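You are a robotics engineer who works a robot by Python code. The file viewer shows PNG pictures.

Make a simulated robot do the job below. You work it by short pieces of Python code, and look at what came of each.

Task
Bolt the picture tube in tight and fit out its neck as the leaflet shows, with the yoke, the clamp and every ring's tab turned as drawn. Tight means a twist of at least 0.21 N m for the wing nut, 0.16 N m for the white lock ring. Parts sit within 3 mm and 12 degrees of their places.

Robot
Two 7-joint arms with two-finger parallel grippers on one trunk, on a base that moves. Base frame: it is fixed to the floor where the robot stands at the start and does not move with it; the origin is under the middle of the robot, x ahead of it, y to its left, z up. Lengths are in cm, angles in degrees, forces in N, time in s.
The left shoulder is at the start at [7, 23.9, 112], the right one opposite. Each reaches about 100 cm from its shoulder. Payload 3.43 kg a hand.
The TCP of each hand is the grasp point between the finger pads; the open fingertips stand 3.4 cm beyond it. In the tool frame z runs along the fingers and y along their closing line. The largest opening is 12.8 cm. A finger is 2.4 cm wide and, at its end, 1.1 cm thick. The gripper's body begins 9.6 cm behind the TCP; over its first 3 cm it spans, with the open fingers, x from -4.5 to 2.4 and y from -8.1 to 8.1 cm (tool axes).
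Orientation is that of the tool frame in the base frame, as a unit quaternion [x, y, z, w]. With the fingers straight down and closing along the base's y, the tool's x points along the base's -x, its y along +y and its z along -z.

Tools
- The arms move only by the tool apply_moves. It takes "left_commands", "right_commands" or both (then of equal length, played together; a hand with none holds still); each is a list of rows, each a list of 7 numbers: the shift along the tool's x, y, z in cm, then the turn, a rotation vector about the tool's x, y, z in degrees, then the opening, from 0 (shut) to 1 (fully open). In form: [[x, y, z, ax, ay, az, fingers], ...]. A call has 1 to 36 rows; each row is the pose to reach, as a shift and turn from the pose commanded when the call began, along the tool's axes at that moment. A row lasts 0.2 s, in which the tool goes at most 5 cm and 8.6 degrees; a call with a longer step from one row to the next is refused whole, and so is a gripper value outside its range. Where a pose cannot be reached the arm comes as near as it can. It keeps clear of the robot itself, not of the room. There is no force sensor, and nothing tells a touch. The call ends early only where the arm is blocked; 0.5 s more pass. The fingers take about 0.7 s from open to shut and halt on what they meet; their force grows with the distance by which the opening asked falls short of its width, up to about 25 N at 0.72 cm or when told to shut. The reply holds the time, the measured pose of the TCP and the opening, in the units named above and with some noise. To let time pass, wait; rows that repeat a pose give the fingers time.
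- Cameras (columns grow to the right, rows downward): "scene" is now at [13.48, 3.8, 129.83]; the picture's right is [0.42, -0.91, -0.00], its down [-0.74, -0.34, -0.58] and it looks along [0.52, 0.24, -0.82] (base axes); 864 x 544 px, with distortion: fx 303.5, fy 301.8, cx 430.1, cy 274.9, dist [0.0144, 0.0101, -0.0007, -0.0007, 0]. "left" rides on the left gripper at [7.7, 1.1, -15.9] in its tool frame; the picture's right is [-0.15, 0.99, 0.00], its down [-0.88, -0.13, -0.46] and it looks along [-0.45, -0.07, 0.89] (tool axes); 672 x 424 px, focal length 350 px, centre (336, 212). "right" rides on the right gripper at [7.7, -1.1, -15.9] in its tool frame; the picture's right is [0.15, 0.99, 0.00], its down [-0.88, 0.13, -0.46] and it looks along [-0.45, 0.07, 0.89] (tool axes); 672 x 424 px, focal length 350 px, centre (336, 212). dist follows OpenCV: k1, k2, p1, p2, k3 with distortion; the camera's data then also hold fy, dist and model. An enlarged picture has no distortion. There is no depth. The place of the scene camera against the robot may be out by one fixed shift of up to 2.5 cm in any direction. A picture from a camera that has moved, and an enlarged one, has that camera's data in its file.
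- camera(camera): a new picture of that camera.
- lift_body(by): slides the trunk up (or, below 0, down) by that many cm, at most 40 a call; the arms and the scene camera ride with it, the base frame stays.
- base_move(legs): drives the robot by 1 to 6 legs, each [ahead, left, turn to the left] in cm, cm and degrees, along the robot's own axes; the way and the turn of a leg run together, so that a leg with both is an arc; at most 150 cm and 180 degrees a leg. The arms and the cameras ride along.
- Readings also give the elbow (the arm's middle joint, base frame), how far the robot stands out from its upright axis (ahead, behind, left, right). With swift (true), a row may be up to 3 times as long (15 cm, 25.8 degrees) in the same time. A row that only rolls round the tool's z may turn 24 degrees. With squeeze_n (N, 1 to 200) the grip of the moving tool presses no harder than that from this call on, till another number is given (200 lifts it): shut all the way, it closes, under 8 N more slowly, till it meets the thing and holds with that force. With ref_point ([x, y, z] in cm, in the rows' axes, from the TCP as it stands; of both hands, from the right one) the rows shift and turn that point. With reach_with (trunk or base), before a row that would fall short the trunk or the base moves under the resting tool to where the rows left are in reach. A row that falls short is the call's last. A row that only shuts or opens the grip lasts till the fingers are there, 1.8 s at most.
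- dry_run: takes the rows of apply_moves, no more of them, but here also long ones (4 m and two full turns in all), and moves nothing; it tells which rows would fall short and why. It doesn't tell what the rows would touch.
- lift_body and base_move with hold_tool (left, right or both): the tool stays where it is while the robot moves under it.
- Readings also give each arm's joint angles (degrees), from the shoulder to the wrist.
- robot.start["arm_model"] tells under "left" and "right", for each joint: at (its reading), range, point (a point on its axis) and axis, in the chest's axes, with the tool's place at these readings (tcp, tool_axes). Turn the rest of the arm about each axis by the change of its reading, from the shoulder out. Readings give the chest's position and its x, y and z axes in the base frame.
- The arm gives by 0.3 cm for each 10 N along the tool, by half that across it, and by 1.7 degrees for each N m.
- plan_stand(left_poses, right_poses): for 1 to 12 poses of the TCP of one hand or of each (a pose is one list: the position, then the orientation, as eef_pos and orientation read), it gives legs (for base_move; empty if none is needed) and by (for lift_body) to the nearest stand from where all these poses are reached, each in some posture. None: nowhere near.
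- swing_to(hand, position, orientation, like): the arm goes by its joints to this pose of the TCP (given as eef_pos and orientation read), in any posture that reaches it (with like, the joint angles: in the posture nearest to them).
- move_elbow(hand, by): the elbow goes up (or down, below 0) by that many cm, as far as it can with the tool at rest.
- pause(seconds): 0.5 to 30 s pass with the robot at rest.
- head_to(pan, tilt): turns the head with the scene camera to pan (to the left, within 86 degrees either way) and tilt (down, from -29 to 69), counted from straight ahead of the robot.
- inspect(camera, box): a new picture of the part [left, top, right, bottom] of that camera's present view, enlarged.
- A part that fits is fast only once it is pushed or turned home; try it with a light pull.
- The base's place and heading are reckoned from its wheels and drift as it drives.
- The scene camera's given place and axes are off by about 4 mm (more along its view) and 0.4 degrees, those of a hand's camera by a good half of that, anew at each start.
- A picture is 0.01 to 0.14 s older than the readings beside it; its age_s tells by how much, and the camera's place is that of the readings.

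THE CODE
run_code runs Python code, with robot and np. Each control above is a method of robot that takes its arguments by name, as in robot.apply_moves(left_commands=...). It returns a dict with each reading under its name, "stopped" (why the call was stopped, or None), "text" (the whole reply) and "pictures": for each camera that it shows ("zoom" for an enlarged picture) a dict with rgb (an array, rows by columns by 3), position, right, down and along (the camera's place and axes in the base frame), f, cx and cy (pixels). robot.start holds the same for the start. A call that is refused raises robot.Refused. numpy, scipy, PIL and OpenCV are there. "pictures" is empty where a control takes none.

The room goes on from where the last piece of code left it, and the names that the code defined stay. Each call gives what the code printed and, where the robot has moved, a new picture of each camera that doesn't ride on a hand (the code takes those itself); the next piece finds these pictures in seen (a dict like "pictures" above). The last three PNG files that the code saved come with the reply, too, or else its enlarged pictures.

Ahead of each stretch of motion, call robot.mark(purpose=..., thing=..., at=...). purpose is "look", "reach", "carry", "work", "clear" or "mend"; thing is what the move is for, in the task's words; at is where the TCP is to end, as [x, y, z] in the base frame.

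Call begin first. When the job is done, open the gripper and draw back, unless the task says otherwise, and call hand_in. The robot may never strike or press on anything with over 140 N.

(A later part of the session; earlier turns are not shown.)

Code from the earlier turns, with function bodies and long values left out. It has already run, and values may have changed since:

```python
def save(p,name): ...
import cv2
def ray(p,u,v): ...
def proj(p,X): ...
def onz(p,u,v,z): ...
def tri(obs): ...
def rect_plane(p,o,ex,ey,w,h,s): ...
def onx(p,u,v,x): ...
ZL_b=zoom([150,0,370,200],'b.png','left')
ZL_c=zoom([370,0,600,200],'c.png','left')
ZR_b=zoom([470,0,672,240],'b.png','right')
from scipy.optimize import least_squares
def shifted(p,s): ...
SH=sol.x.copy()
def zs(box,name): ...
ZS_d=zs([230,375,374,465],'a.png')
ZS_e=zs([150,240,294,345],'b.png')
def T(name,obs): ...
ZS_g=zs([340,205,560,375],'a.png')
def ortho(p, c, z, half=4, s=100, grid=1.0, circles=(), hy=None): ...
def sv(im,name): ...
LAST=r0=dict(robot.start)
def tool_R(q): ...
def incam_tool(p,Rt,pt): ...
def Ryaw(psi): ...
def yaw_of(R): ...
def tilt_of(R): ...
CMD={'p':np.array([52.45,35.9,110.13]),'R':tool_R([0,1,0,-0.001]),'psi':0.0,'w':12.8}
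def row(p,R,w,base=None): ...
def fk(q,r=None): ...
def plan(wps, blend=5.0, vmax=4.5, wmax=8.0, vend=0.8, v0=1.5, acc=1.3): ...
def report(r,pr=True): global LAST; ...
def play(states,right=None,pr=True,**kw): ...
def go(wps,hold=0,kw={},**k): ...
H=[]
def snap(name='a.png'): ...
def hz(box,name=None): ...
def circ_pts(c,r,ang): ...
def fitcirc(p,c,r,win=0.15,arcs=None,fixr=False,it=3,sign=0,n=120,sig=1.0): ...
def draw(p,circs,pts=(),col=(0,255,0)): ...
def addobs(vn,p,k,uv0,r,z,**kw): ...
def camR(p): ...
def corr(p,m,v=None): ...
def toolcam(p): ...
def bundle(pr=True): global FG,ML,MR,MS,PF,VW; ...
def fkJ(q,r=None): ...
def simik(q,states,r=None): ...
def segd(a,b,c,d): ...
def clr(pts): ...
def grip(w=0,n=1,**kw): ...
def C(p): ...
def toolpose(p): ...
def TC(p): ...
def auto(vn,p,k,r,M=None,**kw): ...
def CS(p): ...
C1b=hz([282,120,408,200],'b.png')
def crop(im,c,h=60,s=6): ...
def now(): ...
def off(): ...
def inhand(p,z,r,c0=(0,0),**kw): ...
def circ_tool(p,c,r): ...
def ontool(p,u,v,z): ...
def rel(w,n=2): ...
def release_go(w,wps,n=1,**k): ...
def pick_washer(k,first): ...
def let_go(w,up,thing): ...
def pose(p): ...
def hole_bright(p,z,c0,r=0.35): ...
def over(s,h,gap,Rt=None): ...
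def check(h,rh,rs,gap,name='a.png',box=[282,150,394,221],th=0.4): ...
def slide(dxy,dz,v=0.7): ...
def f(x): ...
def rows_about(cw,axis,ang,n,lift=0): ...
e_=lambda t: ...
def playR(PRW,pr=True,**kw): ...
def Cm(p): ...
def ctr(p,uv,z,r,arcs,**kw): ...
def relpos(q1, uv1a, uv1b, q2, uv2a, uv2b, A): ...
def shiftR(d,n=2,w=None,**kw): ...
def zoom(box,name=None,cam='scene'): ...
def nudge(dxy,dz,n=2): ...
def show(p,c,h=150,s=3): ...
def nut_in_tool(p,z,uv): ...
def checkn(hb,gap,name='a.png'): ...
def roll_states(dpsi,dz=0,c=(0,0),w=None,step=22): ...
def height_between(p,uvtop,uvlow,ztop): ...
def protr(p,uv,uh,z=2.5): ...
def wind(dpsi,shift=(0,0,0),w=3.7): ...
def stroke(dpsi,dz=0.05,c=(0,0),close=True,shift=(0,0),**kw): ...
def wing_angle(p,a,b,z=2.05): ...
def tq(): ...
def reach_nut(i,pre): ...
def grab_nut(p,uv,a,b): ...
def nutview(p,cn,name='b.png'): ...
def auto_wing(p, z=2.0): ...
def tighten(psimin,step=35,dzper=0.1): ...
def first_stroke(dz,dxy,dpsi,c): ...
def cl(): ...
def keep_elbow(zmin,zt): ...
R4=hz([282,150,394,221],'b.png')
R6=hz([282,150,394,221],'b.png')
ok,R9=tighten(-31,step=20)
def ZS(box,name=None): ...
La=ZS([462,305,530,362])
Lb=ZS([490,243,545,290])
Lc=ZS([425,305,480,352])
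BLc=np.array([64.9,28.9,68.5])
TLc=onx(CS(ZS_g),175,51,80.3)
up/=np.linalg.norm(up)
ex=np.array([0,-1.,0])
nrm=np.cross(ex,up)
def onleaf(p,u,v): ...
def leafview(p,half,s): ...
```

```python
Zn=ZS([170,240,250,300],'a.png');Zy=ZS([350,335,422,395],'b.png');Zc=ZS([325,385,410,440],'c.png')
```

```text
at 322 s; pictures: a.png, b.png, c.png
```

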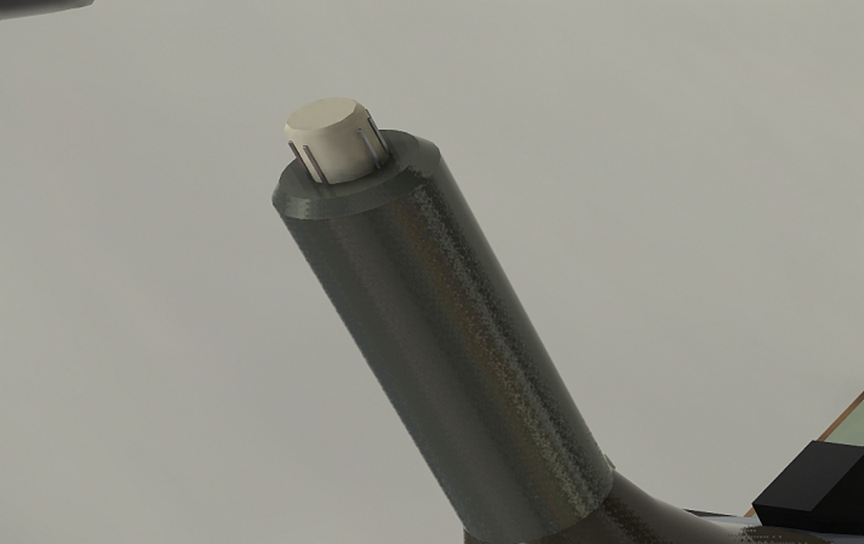

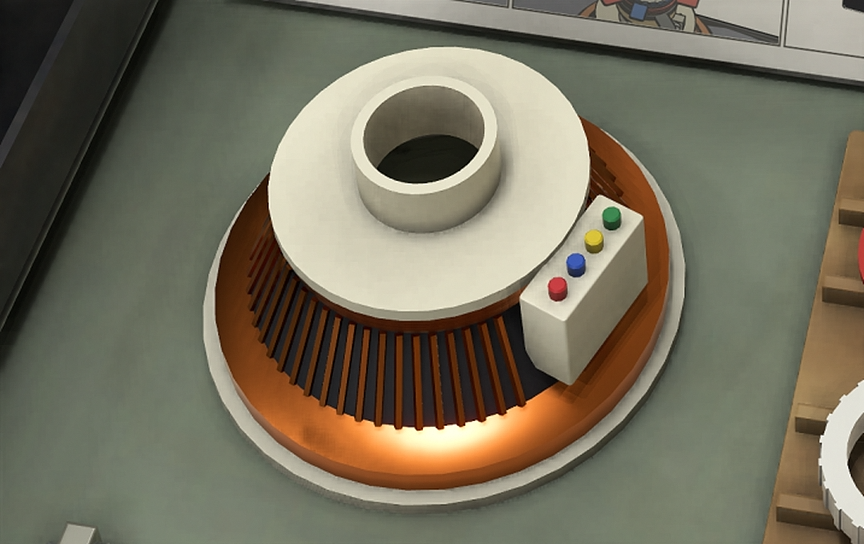

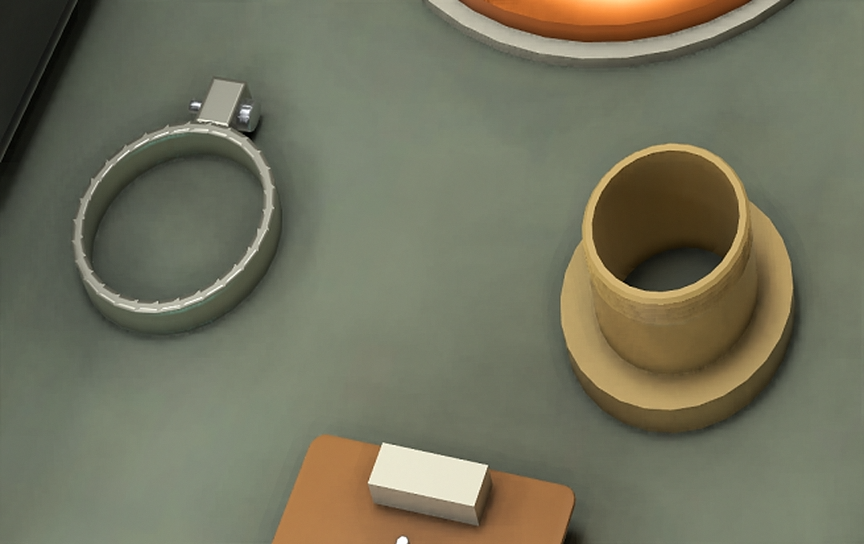

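```python
Hq=[h for h in H if abs(yaw_of(toolpose(h)[1])%360-262)<2][0]
def fitzr(q,axis,pts):
    def f(x): return [np.linalg.norm(onz(q,u,v,x[0])[:2]-axis[:2])-x[1] for u,v in pts]
    s=least_squares(f,[axis[2],2]);return s.x.round(2),np.abs(s.fun).max().round(2)
cap=T('cap',[(Zn,322,112),(C(ZL_c),416,238),(CS(ZS_e),313,70)])
print('glass top',fitzr(Zn,cap,[(278,187),(310,200),(370,183),(419,143),(400,130)]))
print('glass shoulder',fitzr(Zn,cap,[(273,203),(310,220),(380,205),(441,157)]))
print('neck foot',fitzr(CS(ZS_e),cap,[(390,302),(425,312),(455,302),(475,275)]))
print('funnel foot',fitzr(CS(ZS_e),cap,[(343,430),(400,481),(500,472),(600,412),(628,345)]))
print('cap top',fitzr(Zn,cap,[(288,120),(310,127),(345,117),(356,103),(335,97),(305,104)]))
for uv in [(605,255),(273,416),(575,475)]: print('wedge',[onz(CS(ZS_e),*uv,z)-cap for z in (85,86)])
yk=T('yoke',[(Zy,424,133.5),(C(ZL_b),274,292),(corr(ZR_b,MR),423,286),(Cm(Hq),574,220)])
print('collar',fitzr(Zy,yk,[(350,140),(424,194),(498,128),(428,75)]),fitzr(Zy,yk,[(363,140),(424,183),(485,128),(428,85)]))
print('collar foot',fitzr(Zy,yk,[(358,190),(390,226),(428,232),(475,214),(500,170)]))
print('disc',fitzr(Zy,yk,[(268,190),(420,310),(590,165),(445,46)]))
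print('base',fitzr(Zy,yk,[(204,310),(430,504),(600,446),(685,270)]))
sl=T('sleeve',[(Zc,666,224),(C(ZL_b),172,125),(corr(ZR_b,MR),412,145)])
print('sleeve top',fitzr(Zc,sl,[(583,230),(662,304),(751,220),(672,143)]),fitzr(Zc,sl,[(593,225),(662,292),(739,215),(672,152)]))
print('flange top',fitzr(Zc,sl,[(561,300),(600,385),(672,410),(750,372),(793,290)]),'foot',fitzr(Zc,sl,[(575,375),(620,418),(672,432),(745,405),(793,320)]))
ck=T('clamp',[(Zc,174,218),(C(ZL_b),340,92),(corr(ZR_b,MR),513,156),(Cm(Hq),417.5,167)])
print('clamp',fitzr(Zc,ck,[(73,240),(150,313),(275,195),(200,123)]),fitzr(Zc,ck,[(84,240),(150,302),(264,195),(200,135)]),'foot',fitzr(Zc,ck,[(85,297),(160,335),(240,302),(282,225)]))
print('housing',onz(Zc,224,101,ck[2])-ck,onz(Zc,231,79,ck[2])-ck)
a=onz(Zy,557,284,73.1);b=onz(Zy,612,213,73.1);print(np.degrees(np.arctan2(*(b-a)[1::-1]))-90,(a+b)/2-yk)
```

```text
cap [ 52.08  49.27 101.13] [array([2.3, 2.5]), array([-0.6,  0.6]), array([-2.3, -1.4])]
glass top (array([100.02,   1.19]), np.float64(0.11))
glass shoulder (array([99.69,  1.46]), np.float64(0.05))
neck foot (array([131.3 ,  60.03]), np.float64(0.0))
funnel foot (array([131.3 ,  60.03]), np.float64(0.0))
cap top (array([101.19,   0.56]), np.float64(0.04))
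wedge [array([  8.83,   1.07, -16.13]), array([  7.84,   0.02, -15.13])]
wedge [array([ -2.39,   8.18, -16.13]), array([ -3.13,   6.98, -15.13])]
wedge [array([ -3.1 ,  -5.66, -16.13]), array([ -3.83,  -6.56, -15.13])]
yoke [56.53 19.42 74.66] [array([-0.1,  5.9]), array([-0.1,  0.6]), array([ 0.5, -1. ]), array([ 2.6, -0.2])]
collar (array([74.9 ,  1.86]), np.float64(0.03)) (array([74.9 ,  1.53]), np.float64(0.03))
collar foot (array([73.32,  1.82]), np.float64(0.01))
disc (array([73.33,  4.1 ]), np.float64(0.03))
base (array([68.41,  6.39]), np.float64(0.08))
sleeve [45.1  15.04 71.82] [array([-2.8, -2.4]), array([0.2, 1. ]), array([-0.4, -1.2])]
sleeve top (array([71.78,  1.72]), np.float64(0.08)) (array([71.84,  1.5 ]), np.float64(0.06))
flange top (array([68.89,  2.42]), np.float64(0.08)) foot (array([67.91,  2.43]), np.float64(0.05))
clamp [44.79 26.13 69.02] [array([-1.9, -0.7]), array([-0.9, -0.9]), array([-0.2, -1. ]), array([ 1.3, -0.8])]
clamp (array([69.06,  2.13]), np.float64(0.06)) (array([69.03,  1.89]), np.float64(0.06)) foot (array([68.23,  2.18]), np.float64(0.02))
housing [ 2.74 -0.06  0.  ] [ 3.27 -0.01  0.  ]
-110.44581737319413 [-1.39 -4.44 -1.56]
at 322 s; pictures: none, as the robot has not moved
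```

```python
def fitzr2(q,axis,pts,z0):
    def f(x): return [np.linalg.norm(onz(q,u,v,x[0])[:2]-axis[:2])-x[1] for u,v in pts]
    s=least_squares(f,[z0,2],bounds=([z0-8,0],[z0+8,9]));return s.x.round(2),np.abs(s.fun).max().round(2)
print('neck foot',fitzr2(CS(ZS_e),cap,[(390,302),(425,312),(455,302),(475,275)],90),'funnel foot',fitzr2(CS(ZS_e),cap,[(343,430),(400,481),(500,472),(600,412),(628,345)],85))
robot.mark(purpose='clear',thing='wing nut on the rear right stud',at=list(CMD['p']+[0,0,8]))
grip(3.4);R11=hz([282,150,394,221],'a.png')
z0=LAST['left_eef_pos'][2]
r=robot.lift_body(by=8);CMD['p']=CMD['p']+[0,0,8];report(r)
robot.mark(purpose='reach',thing='yoke',at=[56.53,19.42,76.85])
go([([58,22,86],105,5.4),([56.65,19.52,83],123,5.4),([56.65,19.52,79.5],123,5.4,1.8)],blend=3,vend=0.5,wmax=8.4)
snap('b.png');Y1=hz([262,110,420,210],'c.png');print(pose(Y1)[0])
```

```text
neck foot (array([91.07,  1.44]), np.float64(0.03)) funnel foot (array([85.63,  5.11]), np.float64(0.14))
t=322.7 pos=[65.71 32.58 79.24] err=[-0.15 -0.04 -0.12] psi=30.0 dyaw=0.13 tilt=[-0.19 -0.17] w=3.44 j=[95.4, 44.6, -112.6, 88.5, -85.4, 71.1, -107.5] elbow=[39.87, 51.73, 113.65] chestz=111.82 
t=324.3 pos=[65.63 32.59 87.13] err=[-0.23 -0.03 -0.23] psi=30.0 dyaw=0.13 tilt=[-0.19 -0.17] w=3.44 j=[95.1, 44.6, -112.7, 88.5, -85.6, 70.9, -107.5] elbow=[39.68, 52.13, 121.85] chestz=120.08 
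t=327.7 pos=[56.49 19.45 79.34] err=[-0.16 -0.07 -0.16] psi=123.0 dyaw=-0.07 tilt=[-0.15  0.21] w=5.37 j=[89.0, 36.3, -115.9, 105.2, -98.4, 64.9, 13.9] elbow=[43.02, 46.93, 117.88] chestz=120.08 
[56.52 19.43 79.4 ]
at 328 s; pictures: scene, a.png, b.png, c.png
```

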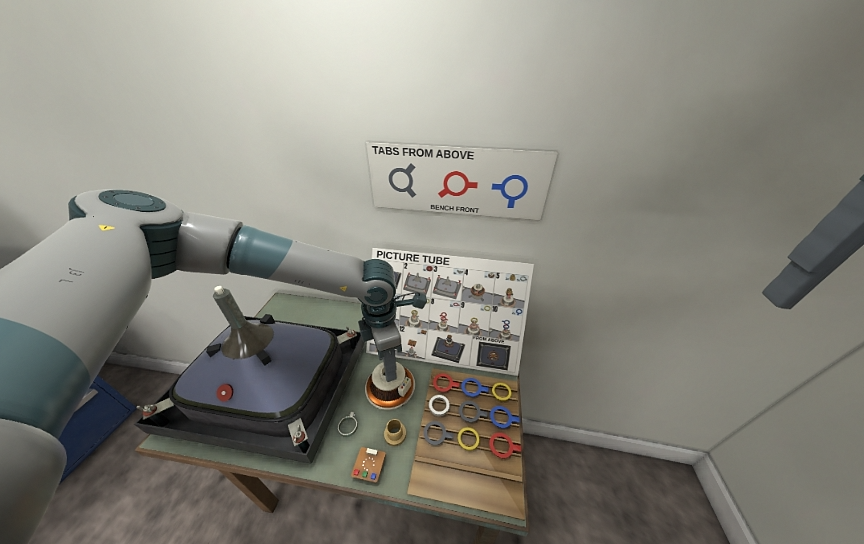

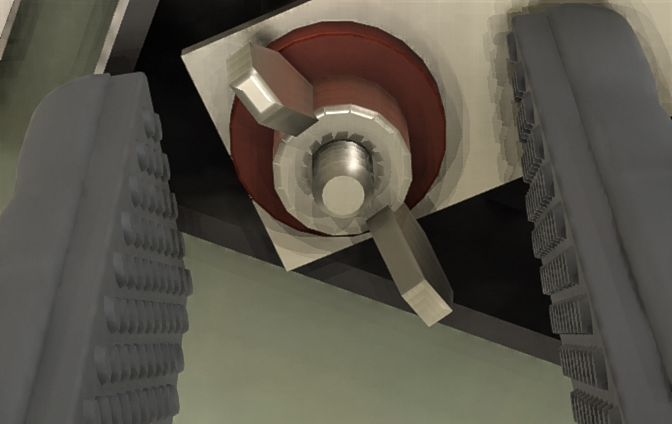

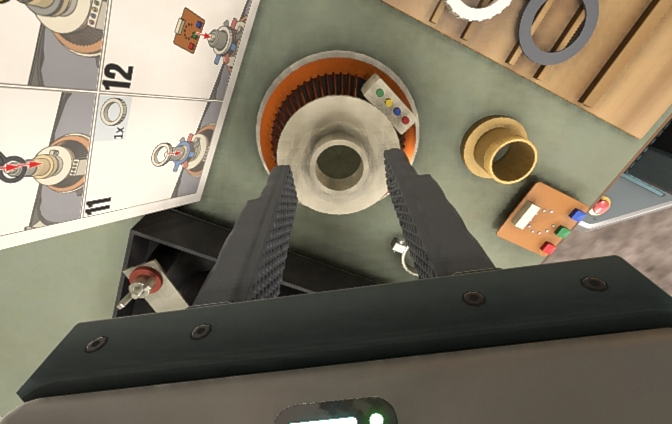

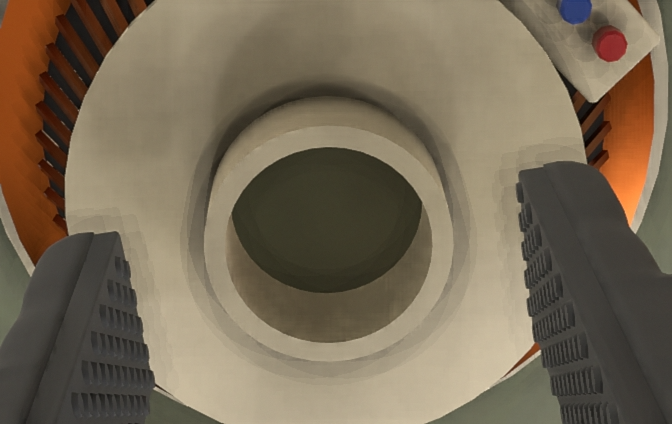

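```python
q=Cm(Y1);c,rr,e=fitcirc(q,onz(q,329,247,74.75),1.53,win=0.1);uv=proj(q,c);print(c,rr,e)
print(tri([(q,*uv),(Zy,424,133.5),(Cm(Hq),574,220)]))
c1,r1,e=fitcirc(q,[c[0],c[1],73.25],4.1,win=0.2);print(c1,r1,e)
Y2=hz([340,60,452,140],'a.png');Y3=hz([450,105,600,265],'b.png')
sv(draw(q,[(c,rr),(c,1.85),(c-[0,0,1.5],1.85),(c1,r1)]),'c.png')
```

```text
[56.49 19.42 74.75] 1.5272906116934875 0.001850939086737613
(array([56.47, 19.44, 74.72]), [array([0.7, 0.5]), array([-1.5,  6.4]), array([2.3, 0.2])])
[56.51 19.39 73.25] 4.086613669679039 0.008241856640308853
at 328 s; pictures: a.png, b.png, c.png
```

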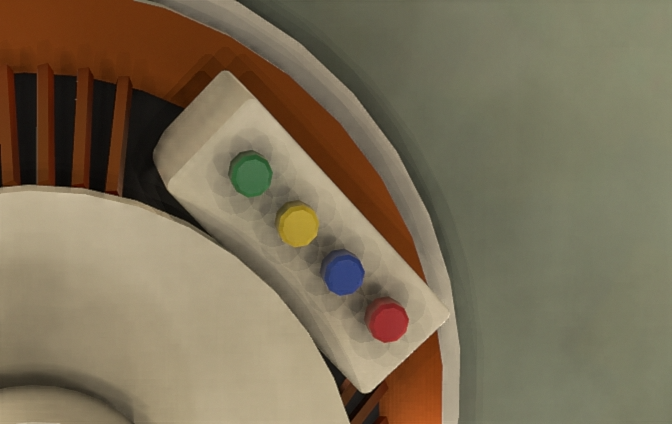

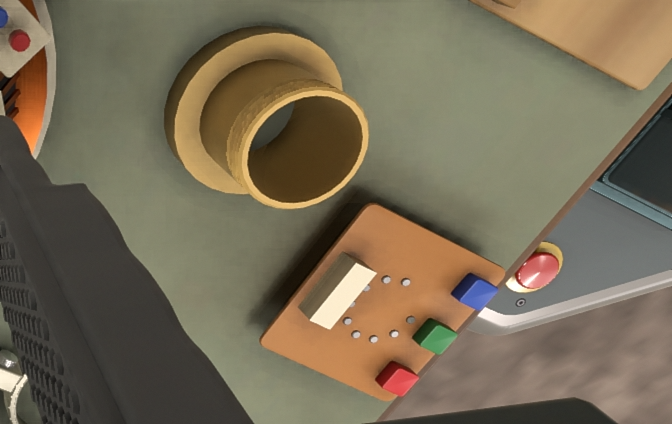

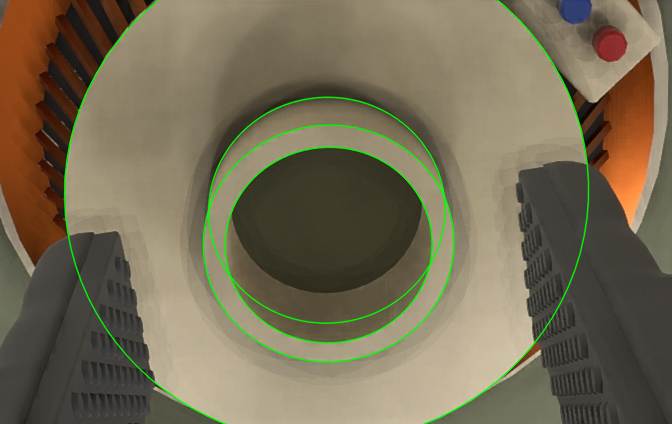

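```python
q2=Cm(Y2);a=onz(q2,387.5,321,73.1);b=onz(q2,250,173,73.1);yaz=np.degrees(np.arctan2(*(b-a)[1::-1]))-90;m=(a+b)/2-c;print(yaz,np.degrees(np.arctan2(m[1],m[0])))
print('sleeve',tri([(Cm(Y3),306,147),(Zc,666,224)]))
t,Rt=pose(Y1)
tg=CMD['p']+np.r_[(c-t)[:2],76.8-t[2]]
st=list(plan([(tg,123,5.4)],vmax=1.3,v0=0.8,vend=0.4));st+=[st[-1],np.r_[st[-1][:4],0]]
play(st,squeeze_n=200)
Y4=hz([262,120,420,220],'a.png');t4=pose(Y4)[0];zc=t4[2]-74.73
cy=inhand(Y4,zc,1.53,win=0.12);print(t4,cy)
robot.mark(purpose='carry',thing='yoke onto the neck',at=[52.05,49.35,95])
PSY=123-(180+yaz);print(PSY)
go([(CMD['p']+[0,0,12],123,0),([56,24,104],95,0),([53.5,38,112.3],65,0),([52.2,49.45,112],PSY,0)],blend=6,vmax=3.8,wmax=7)
Y5=hz([262,120,420,220],'b.png');print(inhand(Y5,zc,1.53,win=0.12),pose(Y5)[0])
```

```text
-110.27072596110528 -110.39834954205028
sleeve (array([44.98, 14.89, 71.97]), [array([-0.8,  1.8]), array([2.3, 0.4])])
t=329.7 pos=[56.45 19.41 76.83] err=[-0.17 -0.11 -0.07] psi=123.0 dyaw=0.03 tilt=[-0.1   0.05] w=3.5 j=[86.4, 35.7, -116.2, 103.4, -100.4, 63.2, 13.9] elbow=[43.6, 46.46, 116.27] chestz=120.08 
[56.48 19.4  76.82] (array([-0.04,  0.  ,  2.09]), np.float64(1.5320892783698339), 0.0018006173561796457)
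53.270725961105285
t=333.9 pos=[ 52.    49.45 111.91] err=[-0.2   0.   -0.09] psi=53.3 dyaw=-0.14 tilt=[ 0.05 -0.36] w=3.5 j=[118.0, 71.6, -101.2, 102.0, -78.0, 102.9, -95.8] elbow=[22.18, 63.56, 127.38] chestz=120.26 
(array([-0.05,  0.  ,  2.09]), np.float64(1.5315335632373979), 0.001707557441096741) [ 52.07  49.48 111.97]
at 334 s; pictures: scene, a.png, b.png
```

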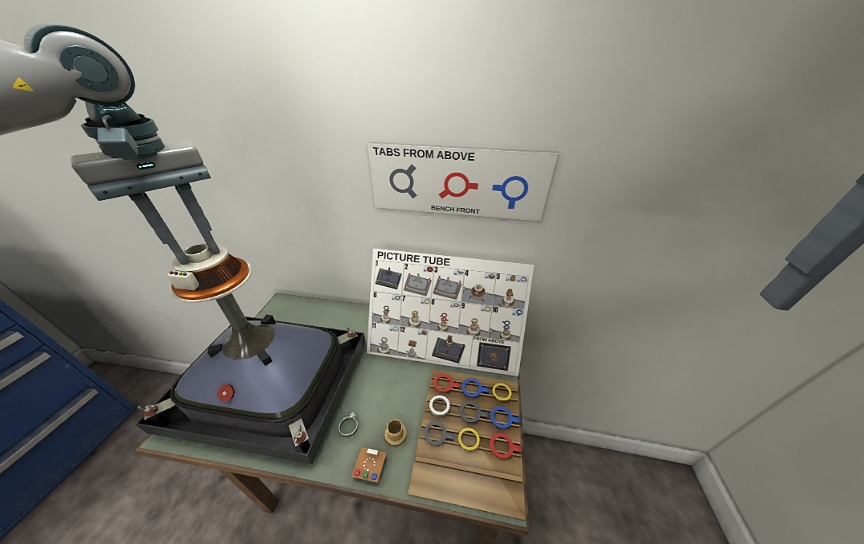

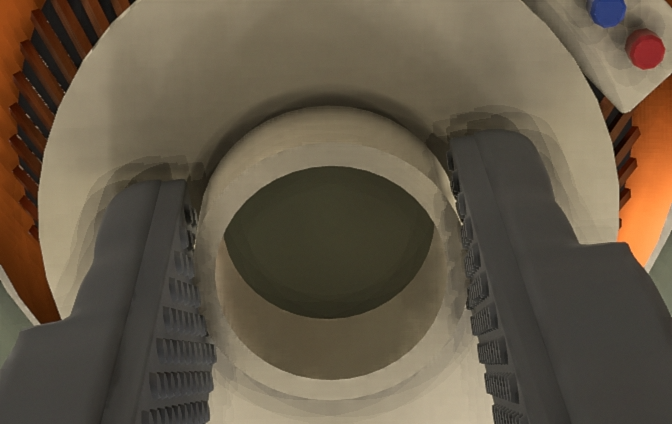

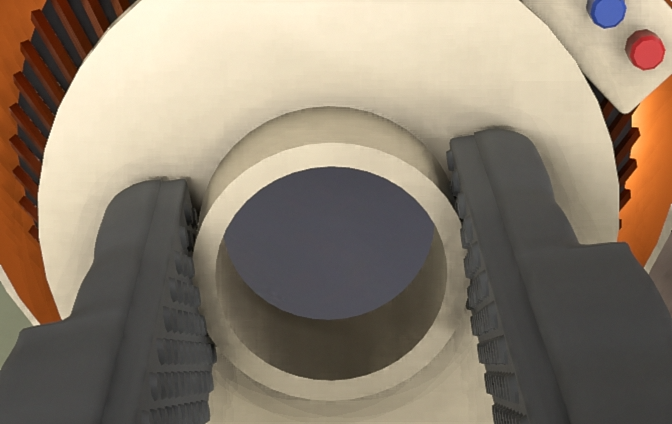

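```python
go([(CMD['p']+[0.02,-0.1,-7.6],PSY,0)],vmax=2.2,vend=0.4)
Y6=hz([262,120,420,220],'a.png');print(pose(Y6)[0]);Z6=ZS([180,255,260,320],'b.png')
```

```text
t=336.1 pos=[ 51.99  49.28 104.14] err=[-0.23 -0.07 -0.26] psi=53.3 dyaw=-0.04 tilt=[ 0.05 -0.36] w=3.5 j=[113.5, 73.4, -106.3, 105.6, -81.9, 94.0, -95.1] elbow=[21.22, 64.19, 124.84] chestz=119.86 
[ 52.02  49.29 104.23]
at 336 s; pictures: scene, a.png, b.png
```

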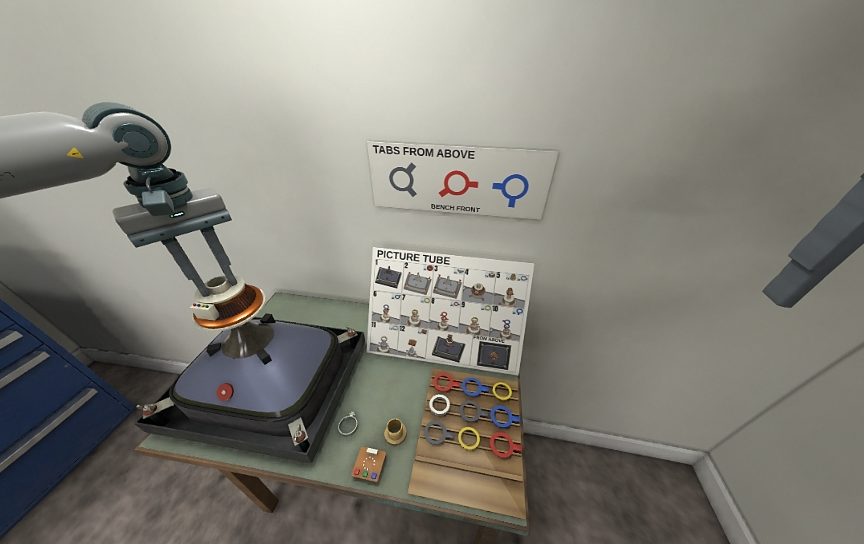

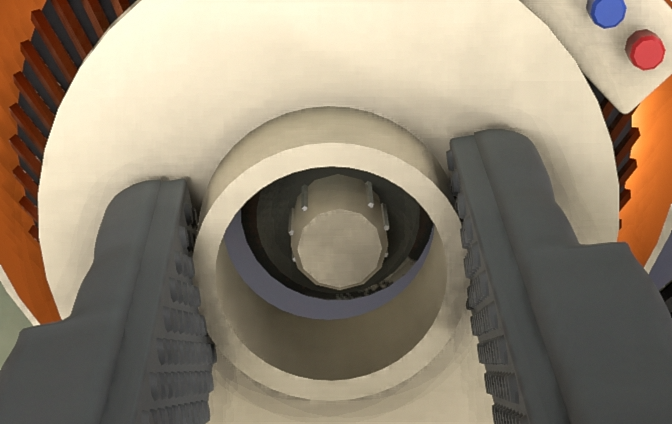

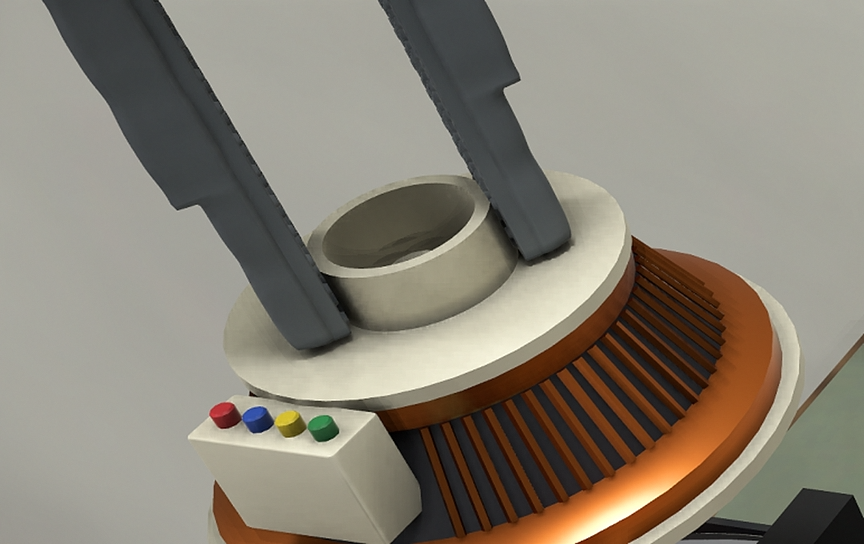

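```python
t6=pose(Y6)[0];ZCAP=101.15
q=TC(Y6);z=t6[2]-ZCAP
cc=inhand(Y6,z,0.58,c0=ontool(Y6,340,249,z)[:2],win=0.06);print(cc)
sh=inhand(Y6,z+1.46,1.46,c0=cc[0][:2],win=0.1,arcs=[(110,250)],fixr=True);print(sh)
hy=inhand(Y6,zc,1.53,win=0.1);print(hy)
print(tri([(Cm(Y6),*proj(q,cc[0])),(Zn,322,112),(C(ZL_c),416,238)]))
sv(draw(q,[(cc[0],cc[1]),(sh[0],1.46),(hy[0],hy[1])]),'a.png')
```

```text
(array([-0.09,  0.14,  3.08]), np.float64(0.5928669941807005), 0.009916860381382342)
(array([-0.02,  0.15,  4.54]), 1.46, 0.0064337380661898536)
(array([-0.05,  0.  ,  2.09]), np.float64(1.5310321184394373), 0.0022559901998143728)
(array([ 52.03,  49.34, 101.16]), [array([-8.7, -0.7]), array([-3.4,  2.1]), array([ 2.1, -0.8])])
at 336 s; pictures: a.png
```

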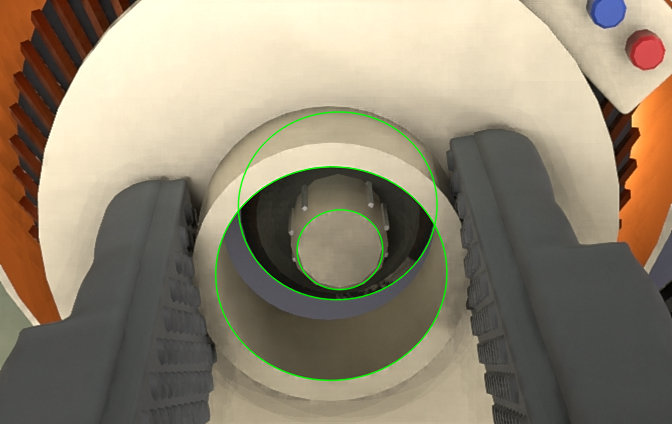

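```python
p1=CMD['p']+CMD['R']@[-0.005,0.14,0]
go([(p1+[0,0,-0.15],PSY,0,0.35),(p1+[0,0,-1.6],PSY,0,0.6),(p1+[0,0,-8.0],PSY,0,1.3)],blend=0.05,v0=0.35,vend=0.4)
Y7=hz([262,120,420,300],'a.png');print(pose(Y7)[0]);Z7=ZS([190,285,290,370],'b.png')
```

```text
t=338.4 pos=[51.95 49.37 96.12] err=[-0.16 -0.07 -0.28] psi=53.3 dyaw=-0.04 tilt=[ 0.   -0.26] w=3.5 j=[105.6, 74.3, -109.2, 107.0, -87.1, 84.5, -94.9] elbow=[21.21, 64.32, 123.01] chestz=120.23 
[51.96 49.4  96.19]
at 338 s; pictures: scene, a.png, b.png
```

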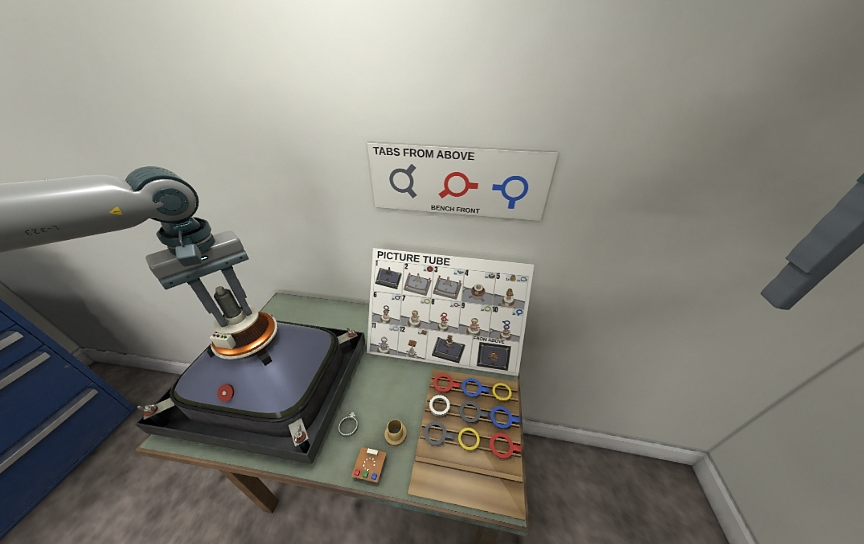

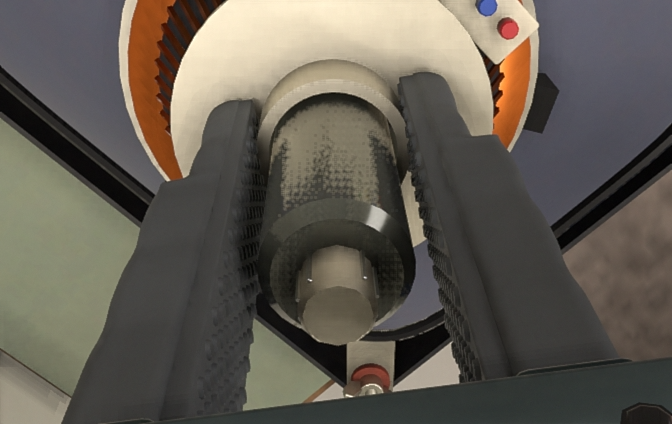

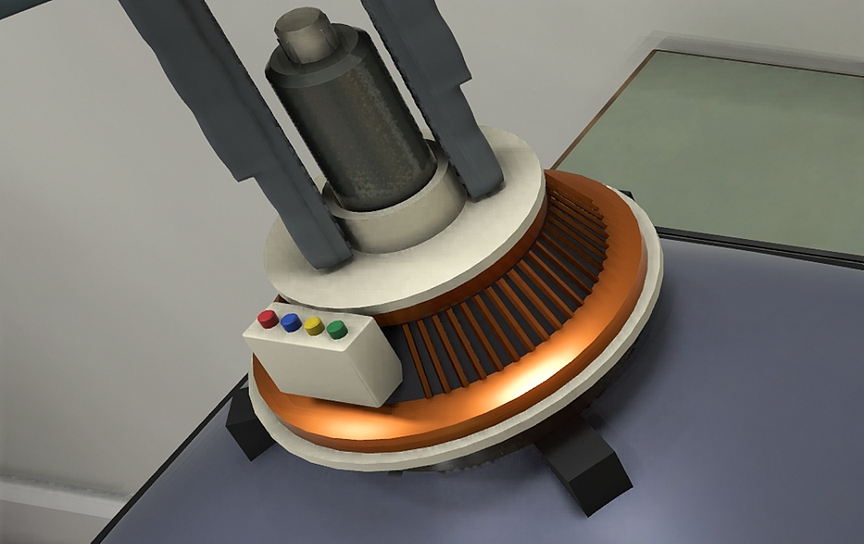

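```python
def capz(name=None,x=-0.05,box=[282,215,394,305]):
    p=hz(box,name);q=TC(p);z=pose(p)[0][2]-ZCAP
    c,rr,e=inhand(p,z,0.6,c0=(x,0),win=0.12,fixr=True);o,d=ray(q,*proj(q,c));k=(x-o[0])/d[0];b=o+k*d
    print(f'  cap tool z={b[2]:.2f} y={b[1]:.2f} e={e:.3f} pose z={pose(p)[0][2]:.2f} cmd={CMD["p"][2]:.2f}  cmd-capz={CMD["p"][2]-b[2]:.2f}');return b[2],p
capz()
nudge([0,0],1.1,3);capz()
nudge([0,0],0.4,2);capz('a.png');Z8=ZS([190,285,290,370],'b.png')
```

```text
cap tool z=-4.79 y=-0.04 e=0.023 pose z=96.19 cmd=96.40  cmd-capz=101.19
t=339.3 pos=[52.01 49.3  95.17] err=[-0.1  -0.14 -0.13] psi=53.3 dyaw=-0.04 tilt=[ 0.   -0.26] w=3.5 j=[104.4, 74.1, -109.5, 106.9, -87.8, 83.3, -94.7] elbow=[21.5, 64.08, 122.49] chestz=120.22 
  cap tool z=-5.79 y=0.02 e=0.016 pose z=95.23 cmd=95.30  cmd-capz=101.09
t=340.0 pos=[51.99 49.31 94.68] err=[-0.12 -0.13 -0.22] psi=53.3 dyaw=-0.04 tilt=[ 0.05 -0.36] w=3.5 j=[104.0, 74.1, -109.6, 106.7, -88.0, 82.8, -94.9] elbow=[21.79, 64.39, 122.56] chestz=120.22 
  cap tool z=-6.10 y=0.01 e=0.017 pose z=94.78 cmd=94.90  cmd-capz=101.00
at 340 s; pictures: scene, a.png, b.png
```

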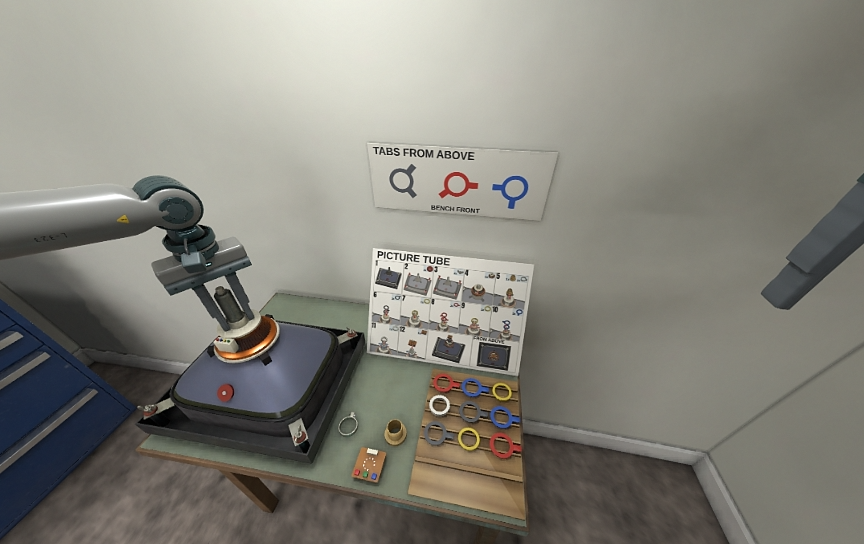

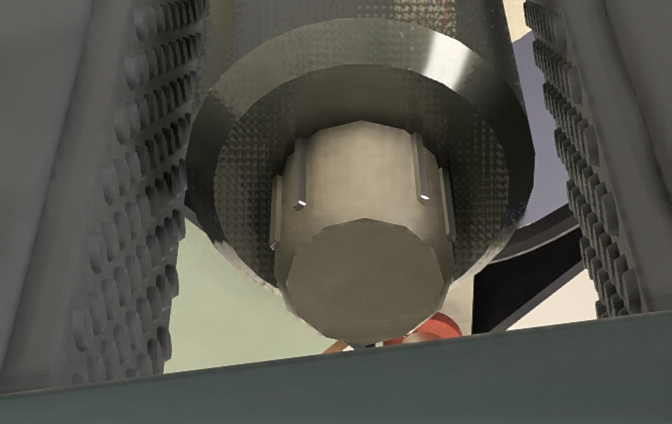

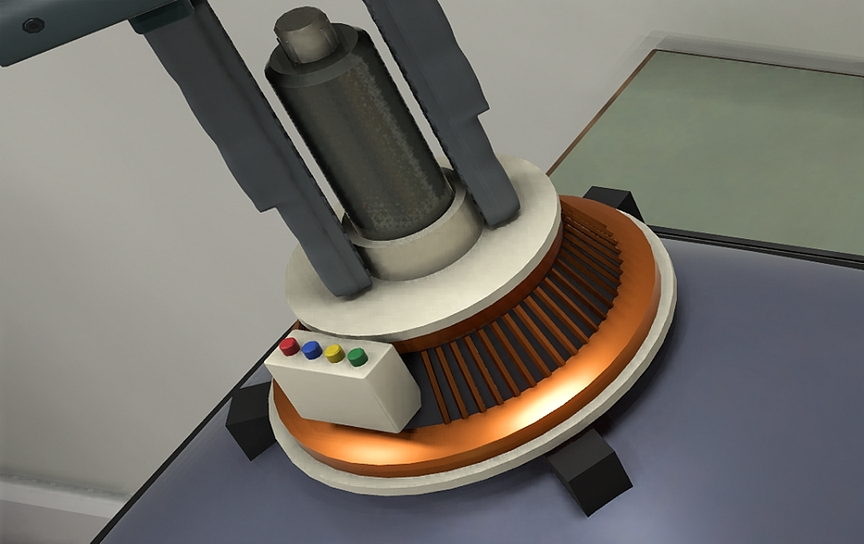

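```python
def shift_between(p0,p1,c,h=70,search=60):
    a=cv2.cvtColor(p0['rgb'],cv2.COLOR_RGB2GRAY).astype(np.float32);b=cv2.cvtColor(p1['rgb'],cv2.COLOR_RGB2GRAY).astype(np.float32)
    u,v=int(c[0]),int(c[1]);tpl=a[v-h:v+h,u-h:u+h];y0=max(0,v-h-search);x0=max(0,u-h-search)
    m=cv2.matchTemplate(b[y0:v+h+search,x0:u+h+search],tpl,cv2.TM_CCOEFF_NORMED);_,sc,_,l=cv2.minMaxLoc(m)
    return np.array([l[0]+x0-(u-h),l[1]+y0-(v-h)]),round(sc,2)
_,pa=capz()
nudge([0,0],0.4,2);_,pb=capz('a.png');print(shift_between(pa,pb,(362,210),60))
q=TC(pa);print('px per cm',proj(q,[0,0,-6.7])-proj(q,[0,0,-5.7]))
Z9=ZS([190,285,290,370],'b.png');print(shift_between(Z8,Z9,(315,355),35,30),shift_between(Z8,Z9,(300,45),35,30))
```

```text
cap tool z=-6.10 y=0.00 e=0.017 pose z=94.78 cmd=94.90  cmd-capz=101.00
t=340.5 pos=[51.87 49.42 94.51] err=[-0.24 -0.02  0.01] psi=53.3 dyaw=-0.04 tilt=[-0.1  -0.31] w=3.5 j=[103.7, 74.2, -109.6, 106.8, -88.2, 82.6, -94.8] elbow=[21.6, 64.37, 122.55] chestz=120.23 
  cap tool z=-6.41 y=-0.03 e=0.015 pose z=94.58 cmd=94.50  cmd-capz=100.91
(array([-4, 26]), 0.99)
px per cm [ 3.79 83.74]
(array([2, 7]), 0.89) (array([0, 0]), 0.99)
at 341 s; pictures: scene, a.png, b.png
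```

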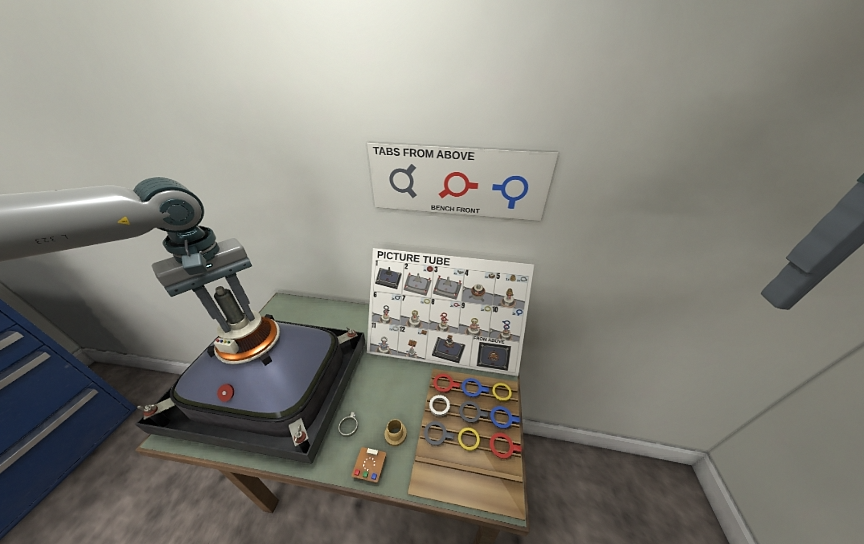

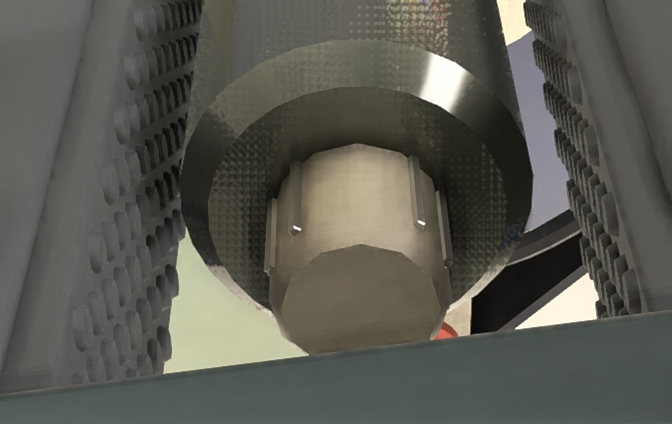

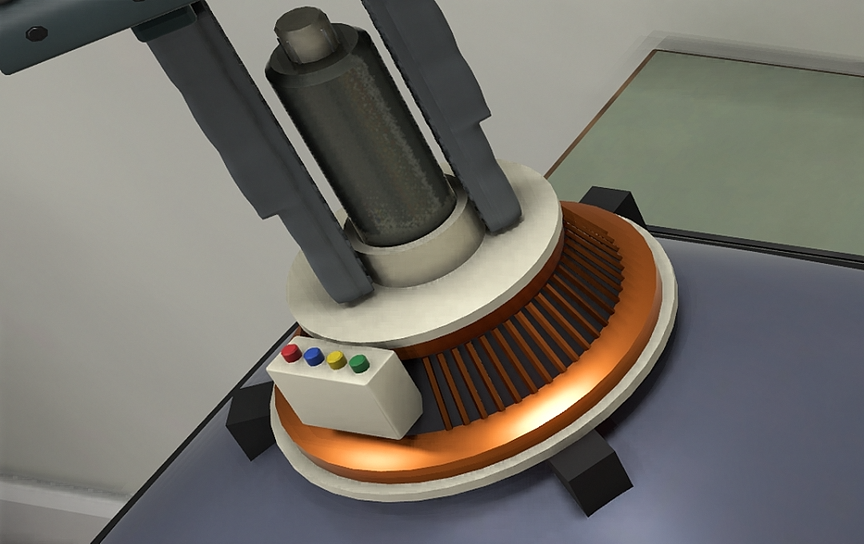

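```python
nudge([0,0],0.35,2);_,pc=capz('a.png');print(shift_between(pb,pc,(358,220),60))
Z10=ZS([190,285,290,370],'b.png');print(shift_between(Z9,Z10,(315,362),35,30),shift_between(Z9,Z10,(300,45),35,30))
```

```text
t=341.2 pos=[51.91 49.4  94.48] err=[-0.2  -0.04  0.33] psi=53.3 dyaw=0.22 tilt=[-0.26 -0.  ] w=3.5 j=[103.5, 73.9, -109.6, 106.6, -88.3, 82.6, -94.7] elbow=[21.71, 64.12, 122.56] chestz=120.06 
  cap tool z=-6.44 y=0.03 e=0.015 pose z=94.52 cmd=94.15  cmd-capz=100.59
(array([9, 2]), 0.99)
(array([ 2, -1]), 0.98) (array([1, 0]), 0.99)
at 341 s; pictures: scene, a.png, b.png
```

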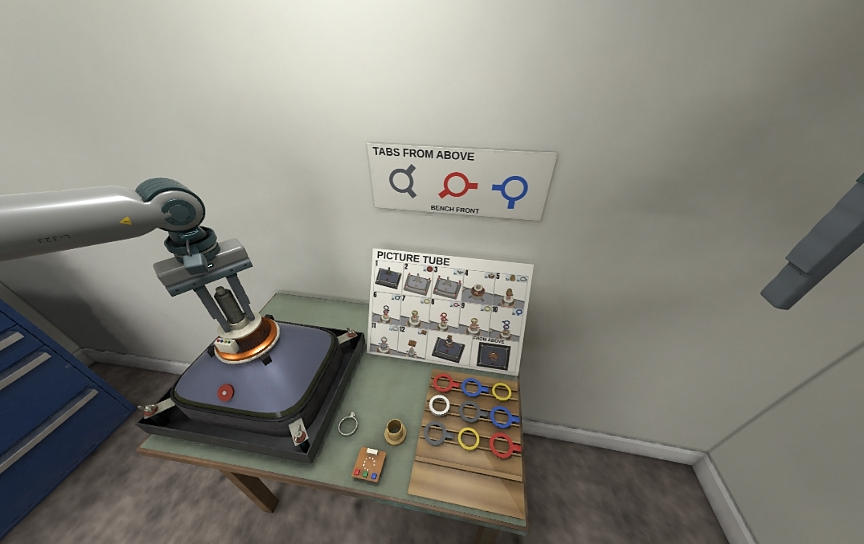

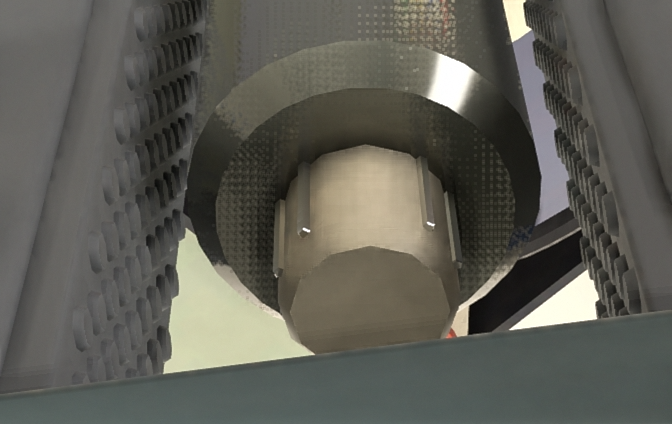

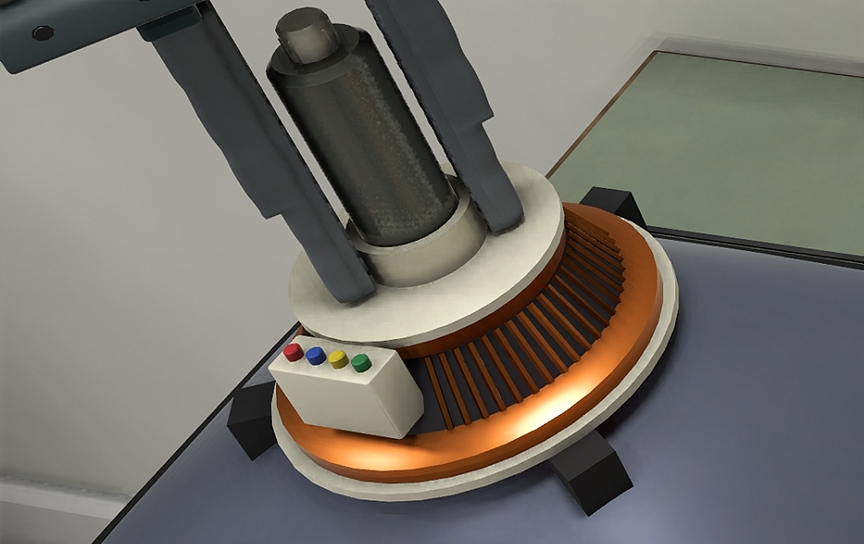

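```python
q=CS(ZS_d);b=onz(q,434,428,68.0);print('foot',b)
o,d=ray(q,397,372);k=((b[:2]-o[:2])@d[:2])/(d[:2]@d[:2]);top=o+k*d;print('top',top)
print(onz(q,600,50,68.0),onz(q,590,0,top[2]))
print(tri([(q,397,372),(Cm(H[2]) if False else Cm(C1b),437,0)]) if False else '')
# finger profile from the scene picture of the gripping hand
t,Rt=toolpose(pc);t=pose(pc)[0]
def on_tool_plane(q,u,v,x):
    o,d=ray(q,u,v);o=Rt.T@(o-t);d=Rt.T@d;return o+d*(x-o[0])/d[0]
for uv in [(338,299),(357,303),(283,214),(265,216),(215,130),(150,42),(521,229),(478,121),(494,116),(468,52)]: print(uv,on_tool_plane(Z10,*uv,1.15))
ZC=92.43
```

```text
foot [36.65 30.86 68.  ]
top [36.58 30.91 72.14]
[50.49 31.34 68.  ] [50.05 30.65 72.14]

(338, 299) [1.15 2.72 2.78]
(357, 303) [1.15 2.34 3.27]
(283, 214) [ 1.15  2.79 -1.17]
(265, 216) [ 1.15  3.21 -1.38]
(215, 130) [ 1.15  3.13 -4.97]
(150, 42) [ 1.15  3.34 -8.54]
(521, 229) [ 1.15 -2.7   3.48]
(478, 121) [ 1.15 -3.01 -1.34]
(494, 116) [ 1.15 -3.47 -1.26]
(468, 52) [ 1.15 -3.62 -3.95]
at 341 s; pictures: none, as the robot has not moved
```

```python
La=ZS([365,305,440,352]);Lb=ZS([405,305,480,352]);Lc=ZS([450,305,525,352])
sv(leafview(La,7,62),'a.png');sv(leafview(Lc,7,62),'b.png')
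robot.mark(purpose='clear',thing='yoke',at=[52,49.4,106])
play([np.r_[CMD['p']+[0,0,0.5],PSY,0],np.r_[CMD['p']+[0,0,0.5],PSY,5.0]])
Z11=ZS([190,285,290,370]);print(shift_between(Z10,Z11,(315,362),35,30),shift_between(Z10,Z11,(300,45),35,30))
robot.mark(purpose='reach',thing='clamp',at=[44.8,26.1,71.6])
go([(CMD['p']+[0,0,14.5],PSY,5.0),([48,34,103],95,5.0),([45,26,84],140,5.0),([44.95,26.2,79],150,5.0),([44.95,26.2,74.2],150,5.0,1.8)],blend=3.5,vend=0.5,wmax=8.4)
K1=hz([262,110,420,210],'c.png');print(pose(K1)[0])
```

```text
t=341.9 pos=[51.85 49.29 94.51] err=[-0.26 -0.15 -0.14] psi=53.3 dyaw=0.22 tilt=[-0.26 -0.  ] w=5.0 j=[103.5, 74.1, -109.5, 106.9, -88.3, 82.7, -94.5] elbow=[21.77, 64.04, 122.4] chestz=120.04 
(array([-1,  0]), 0.98) (array([-1, -1]), 0.98)
t=346.6 pos=[44.85 26.   73.9 ] err=[-0.1 -0.2 -0.3] psi=150.0 dyaw=-0.13 tilt=[0.03 0.11] w=5.0 j=[80.4, 49.8, -117.6, 121.9, -116.1, 64.8, 49.6] elbow=[36.14, 54.77, 113.48] chestz=119.76 
[44.91 26.03 73.92]
at 347 s; pictures: scene, a.png, b.png, c.png
```

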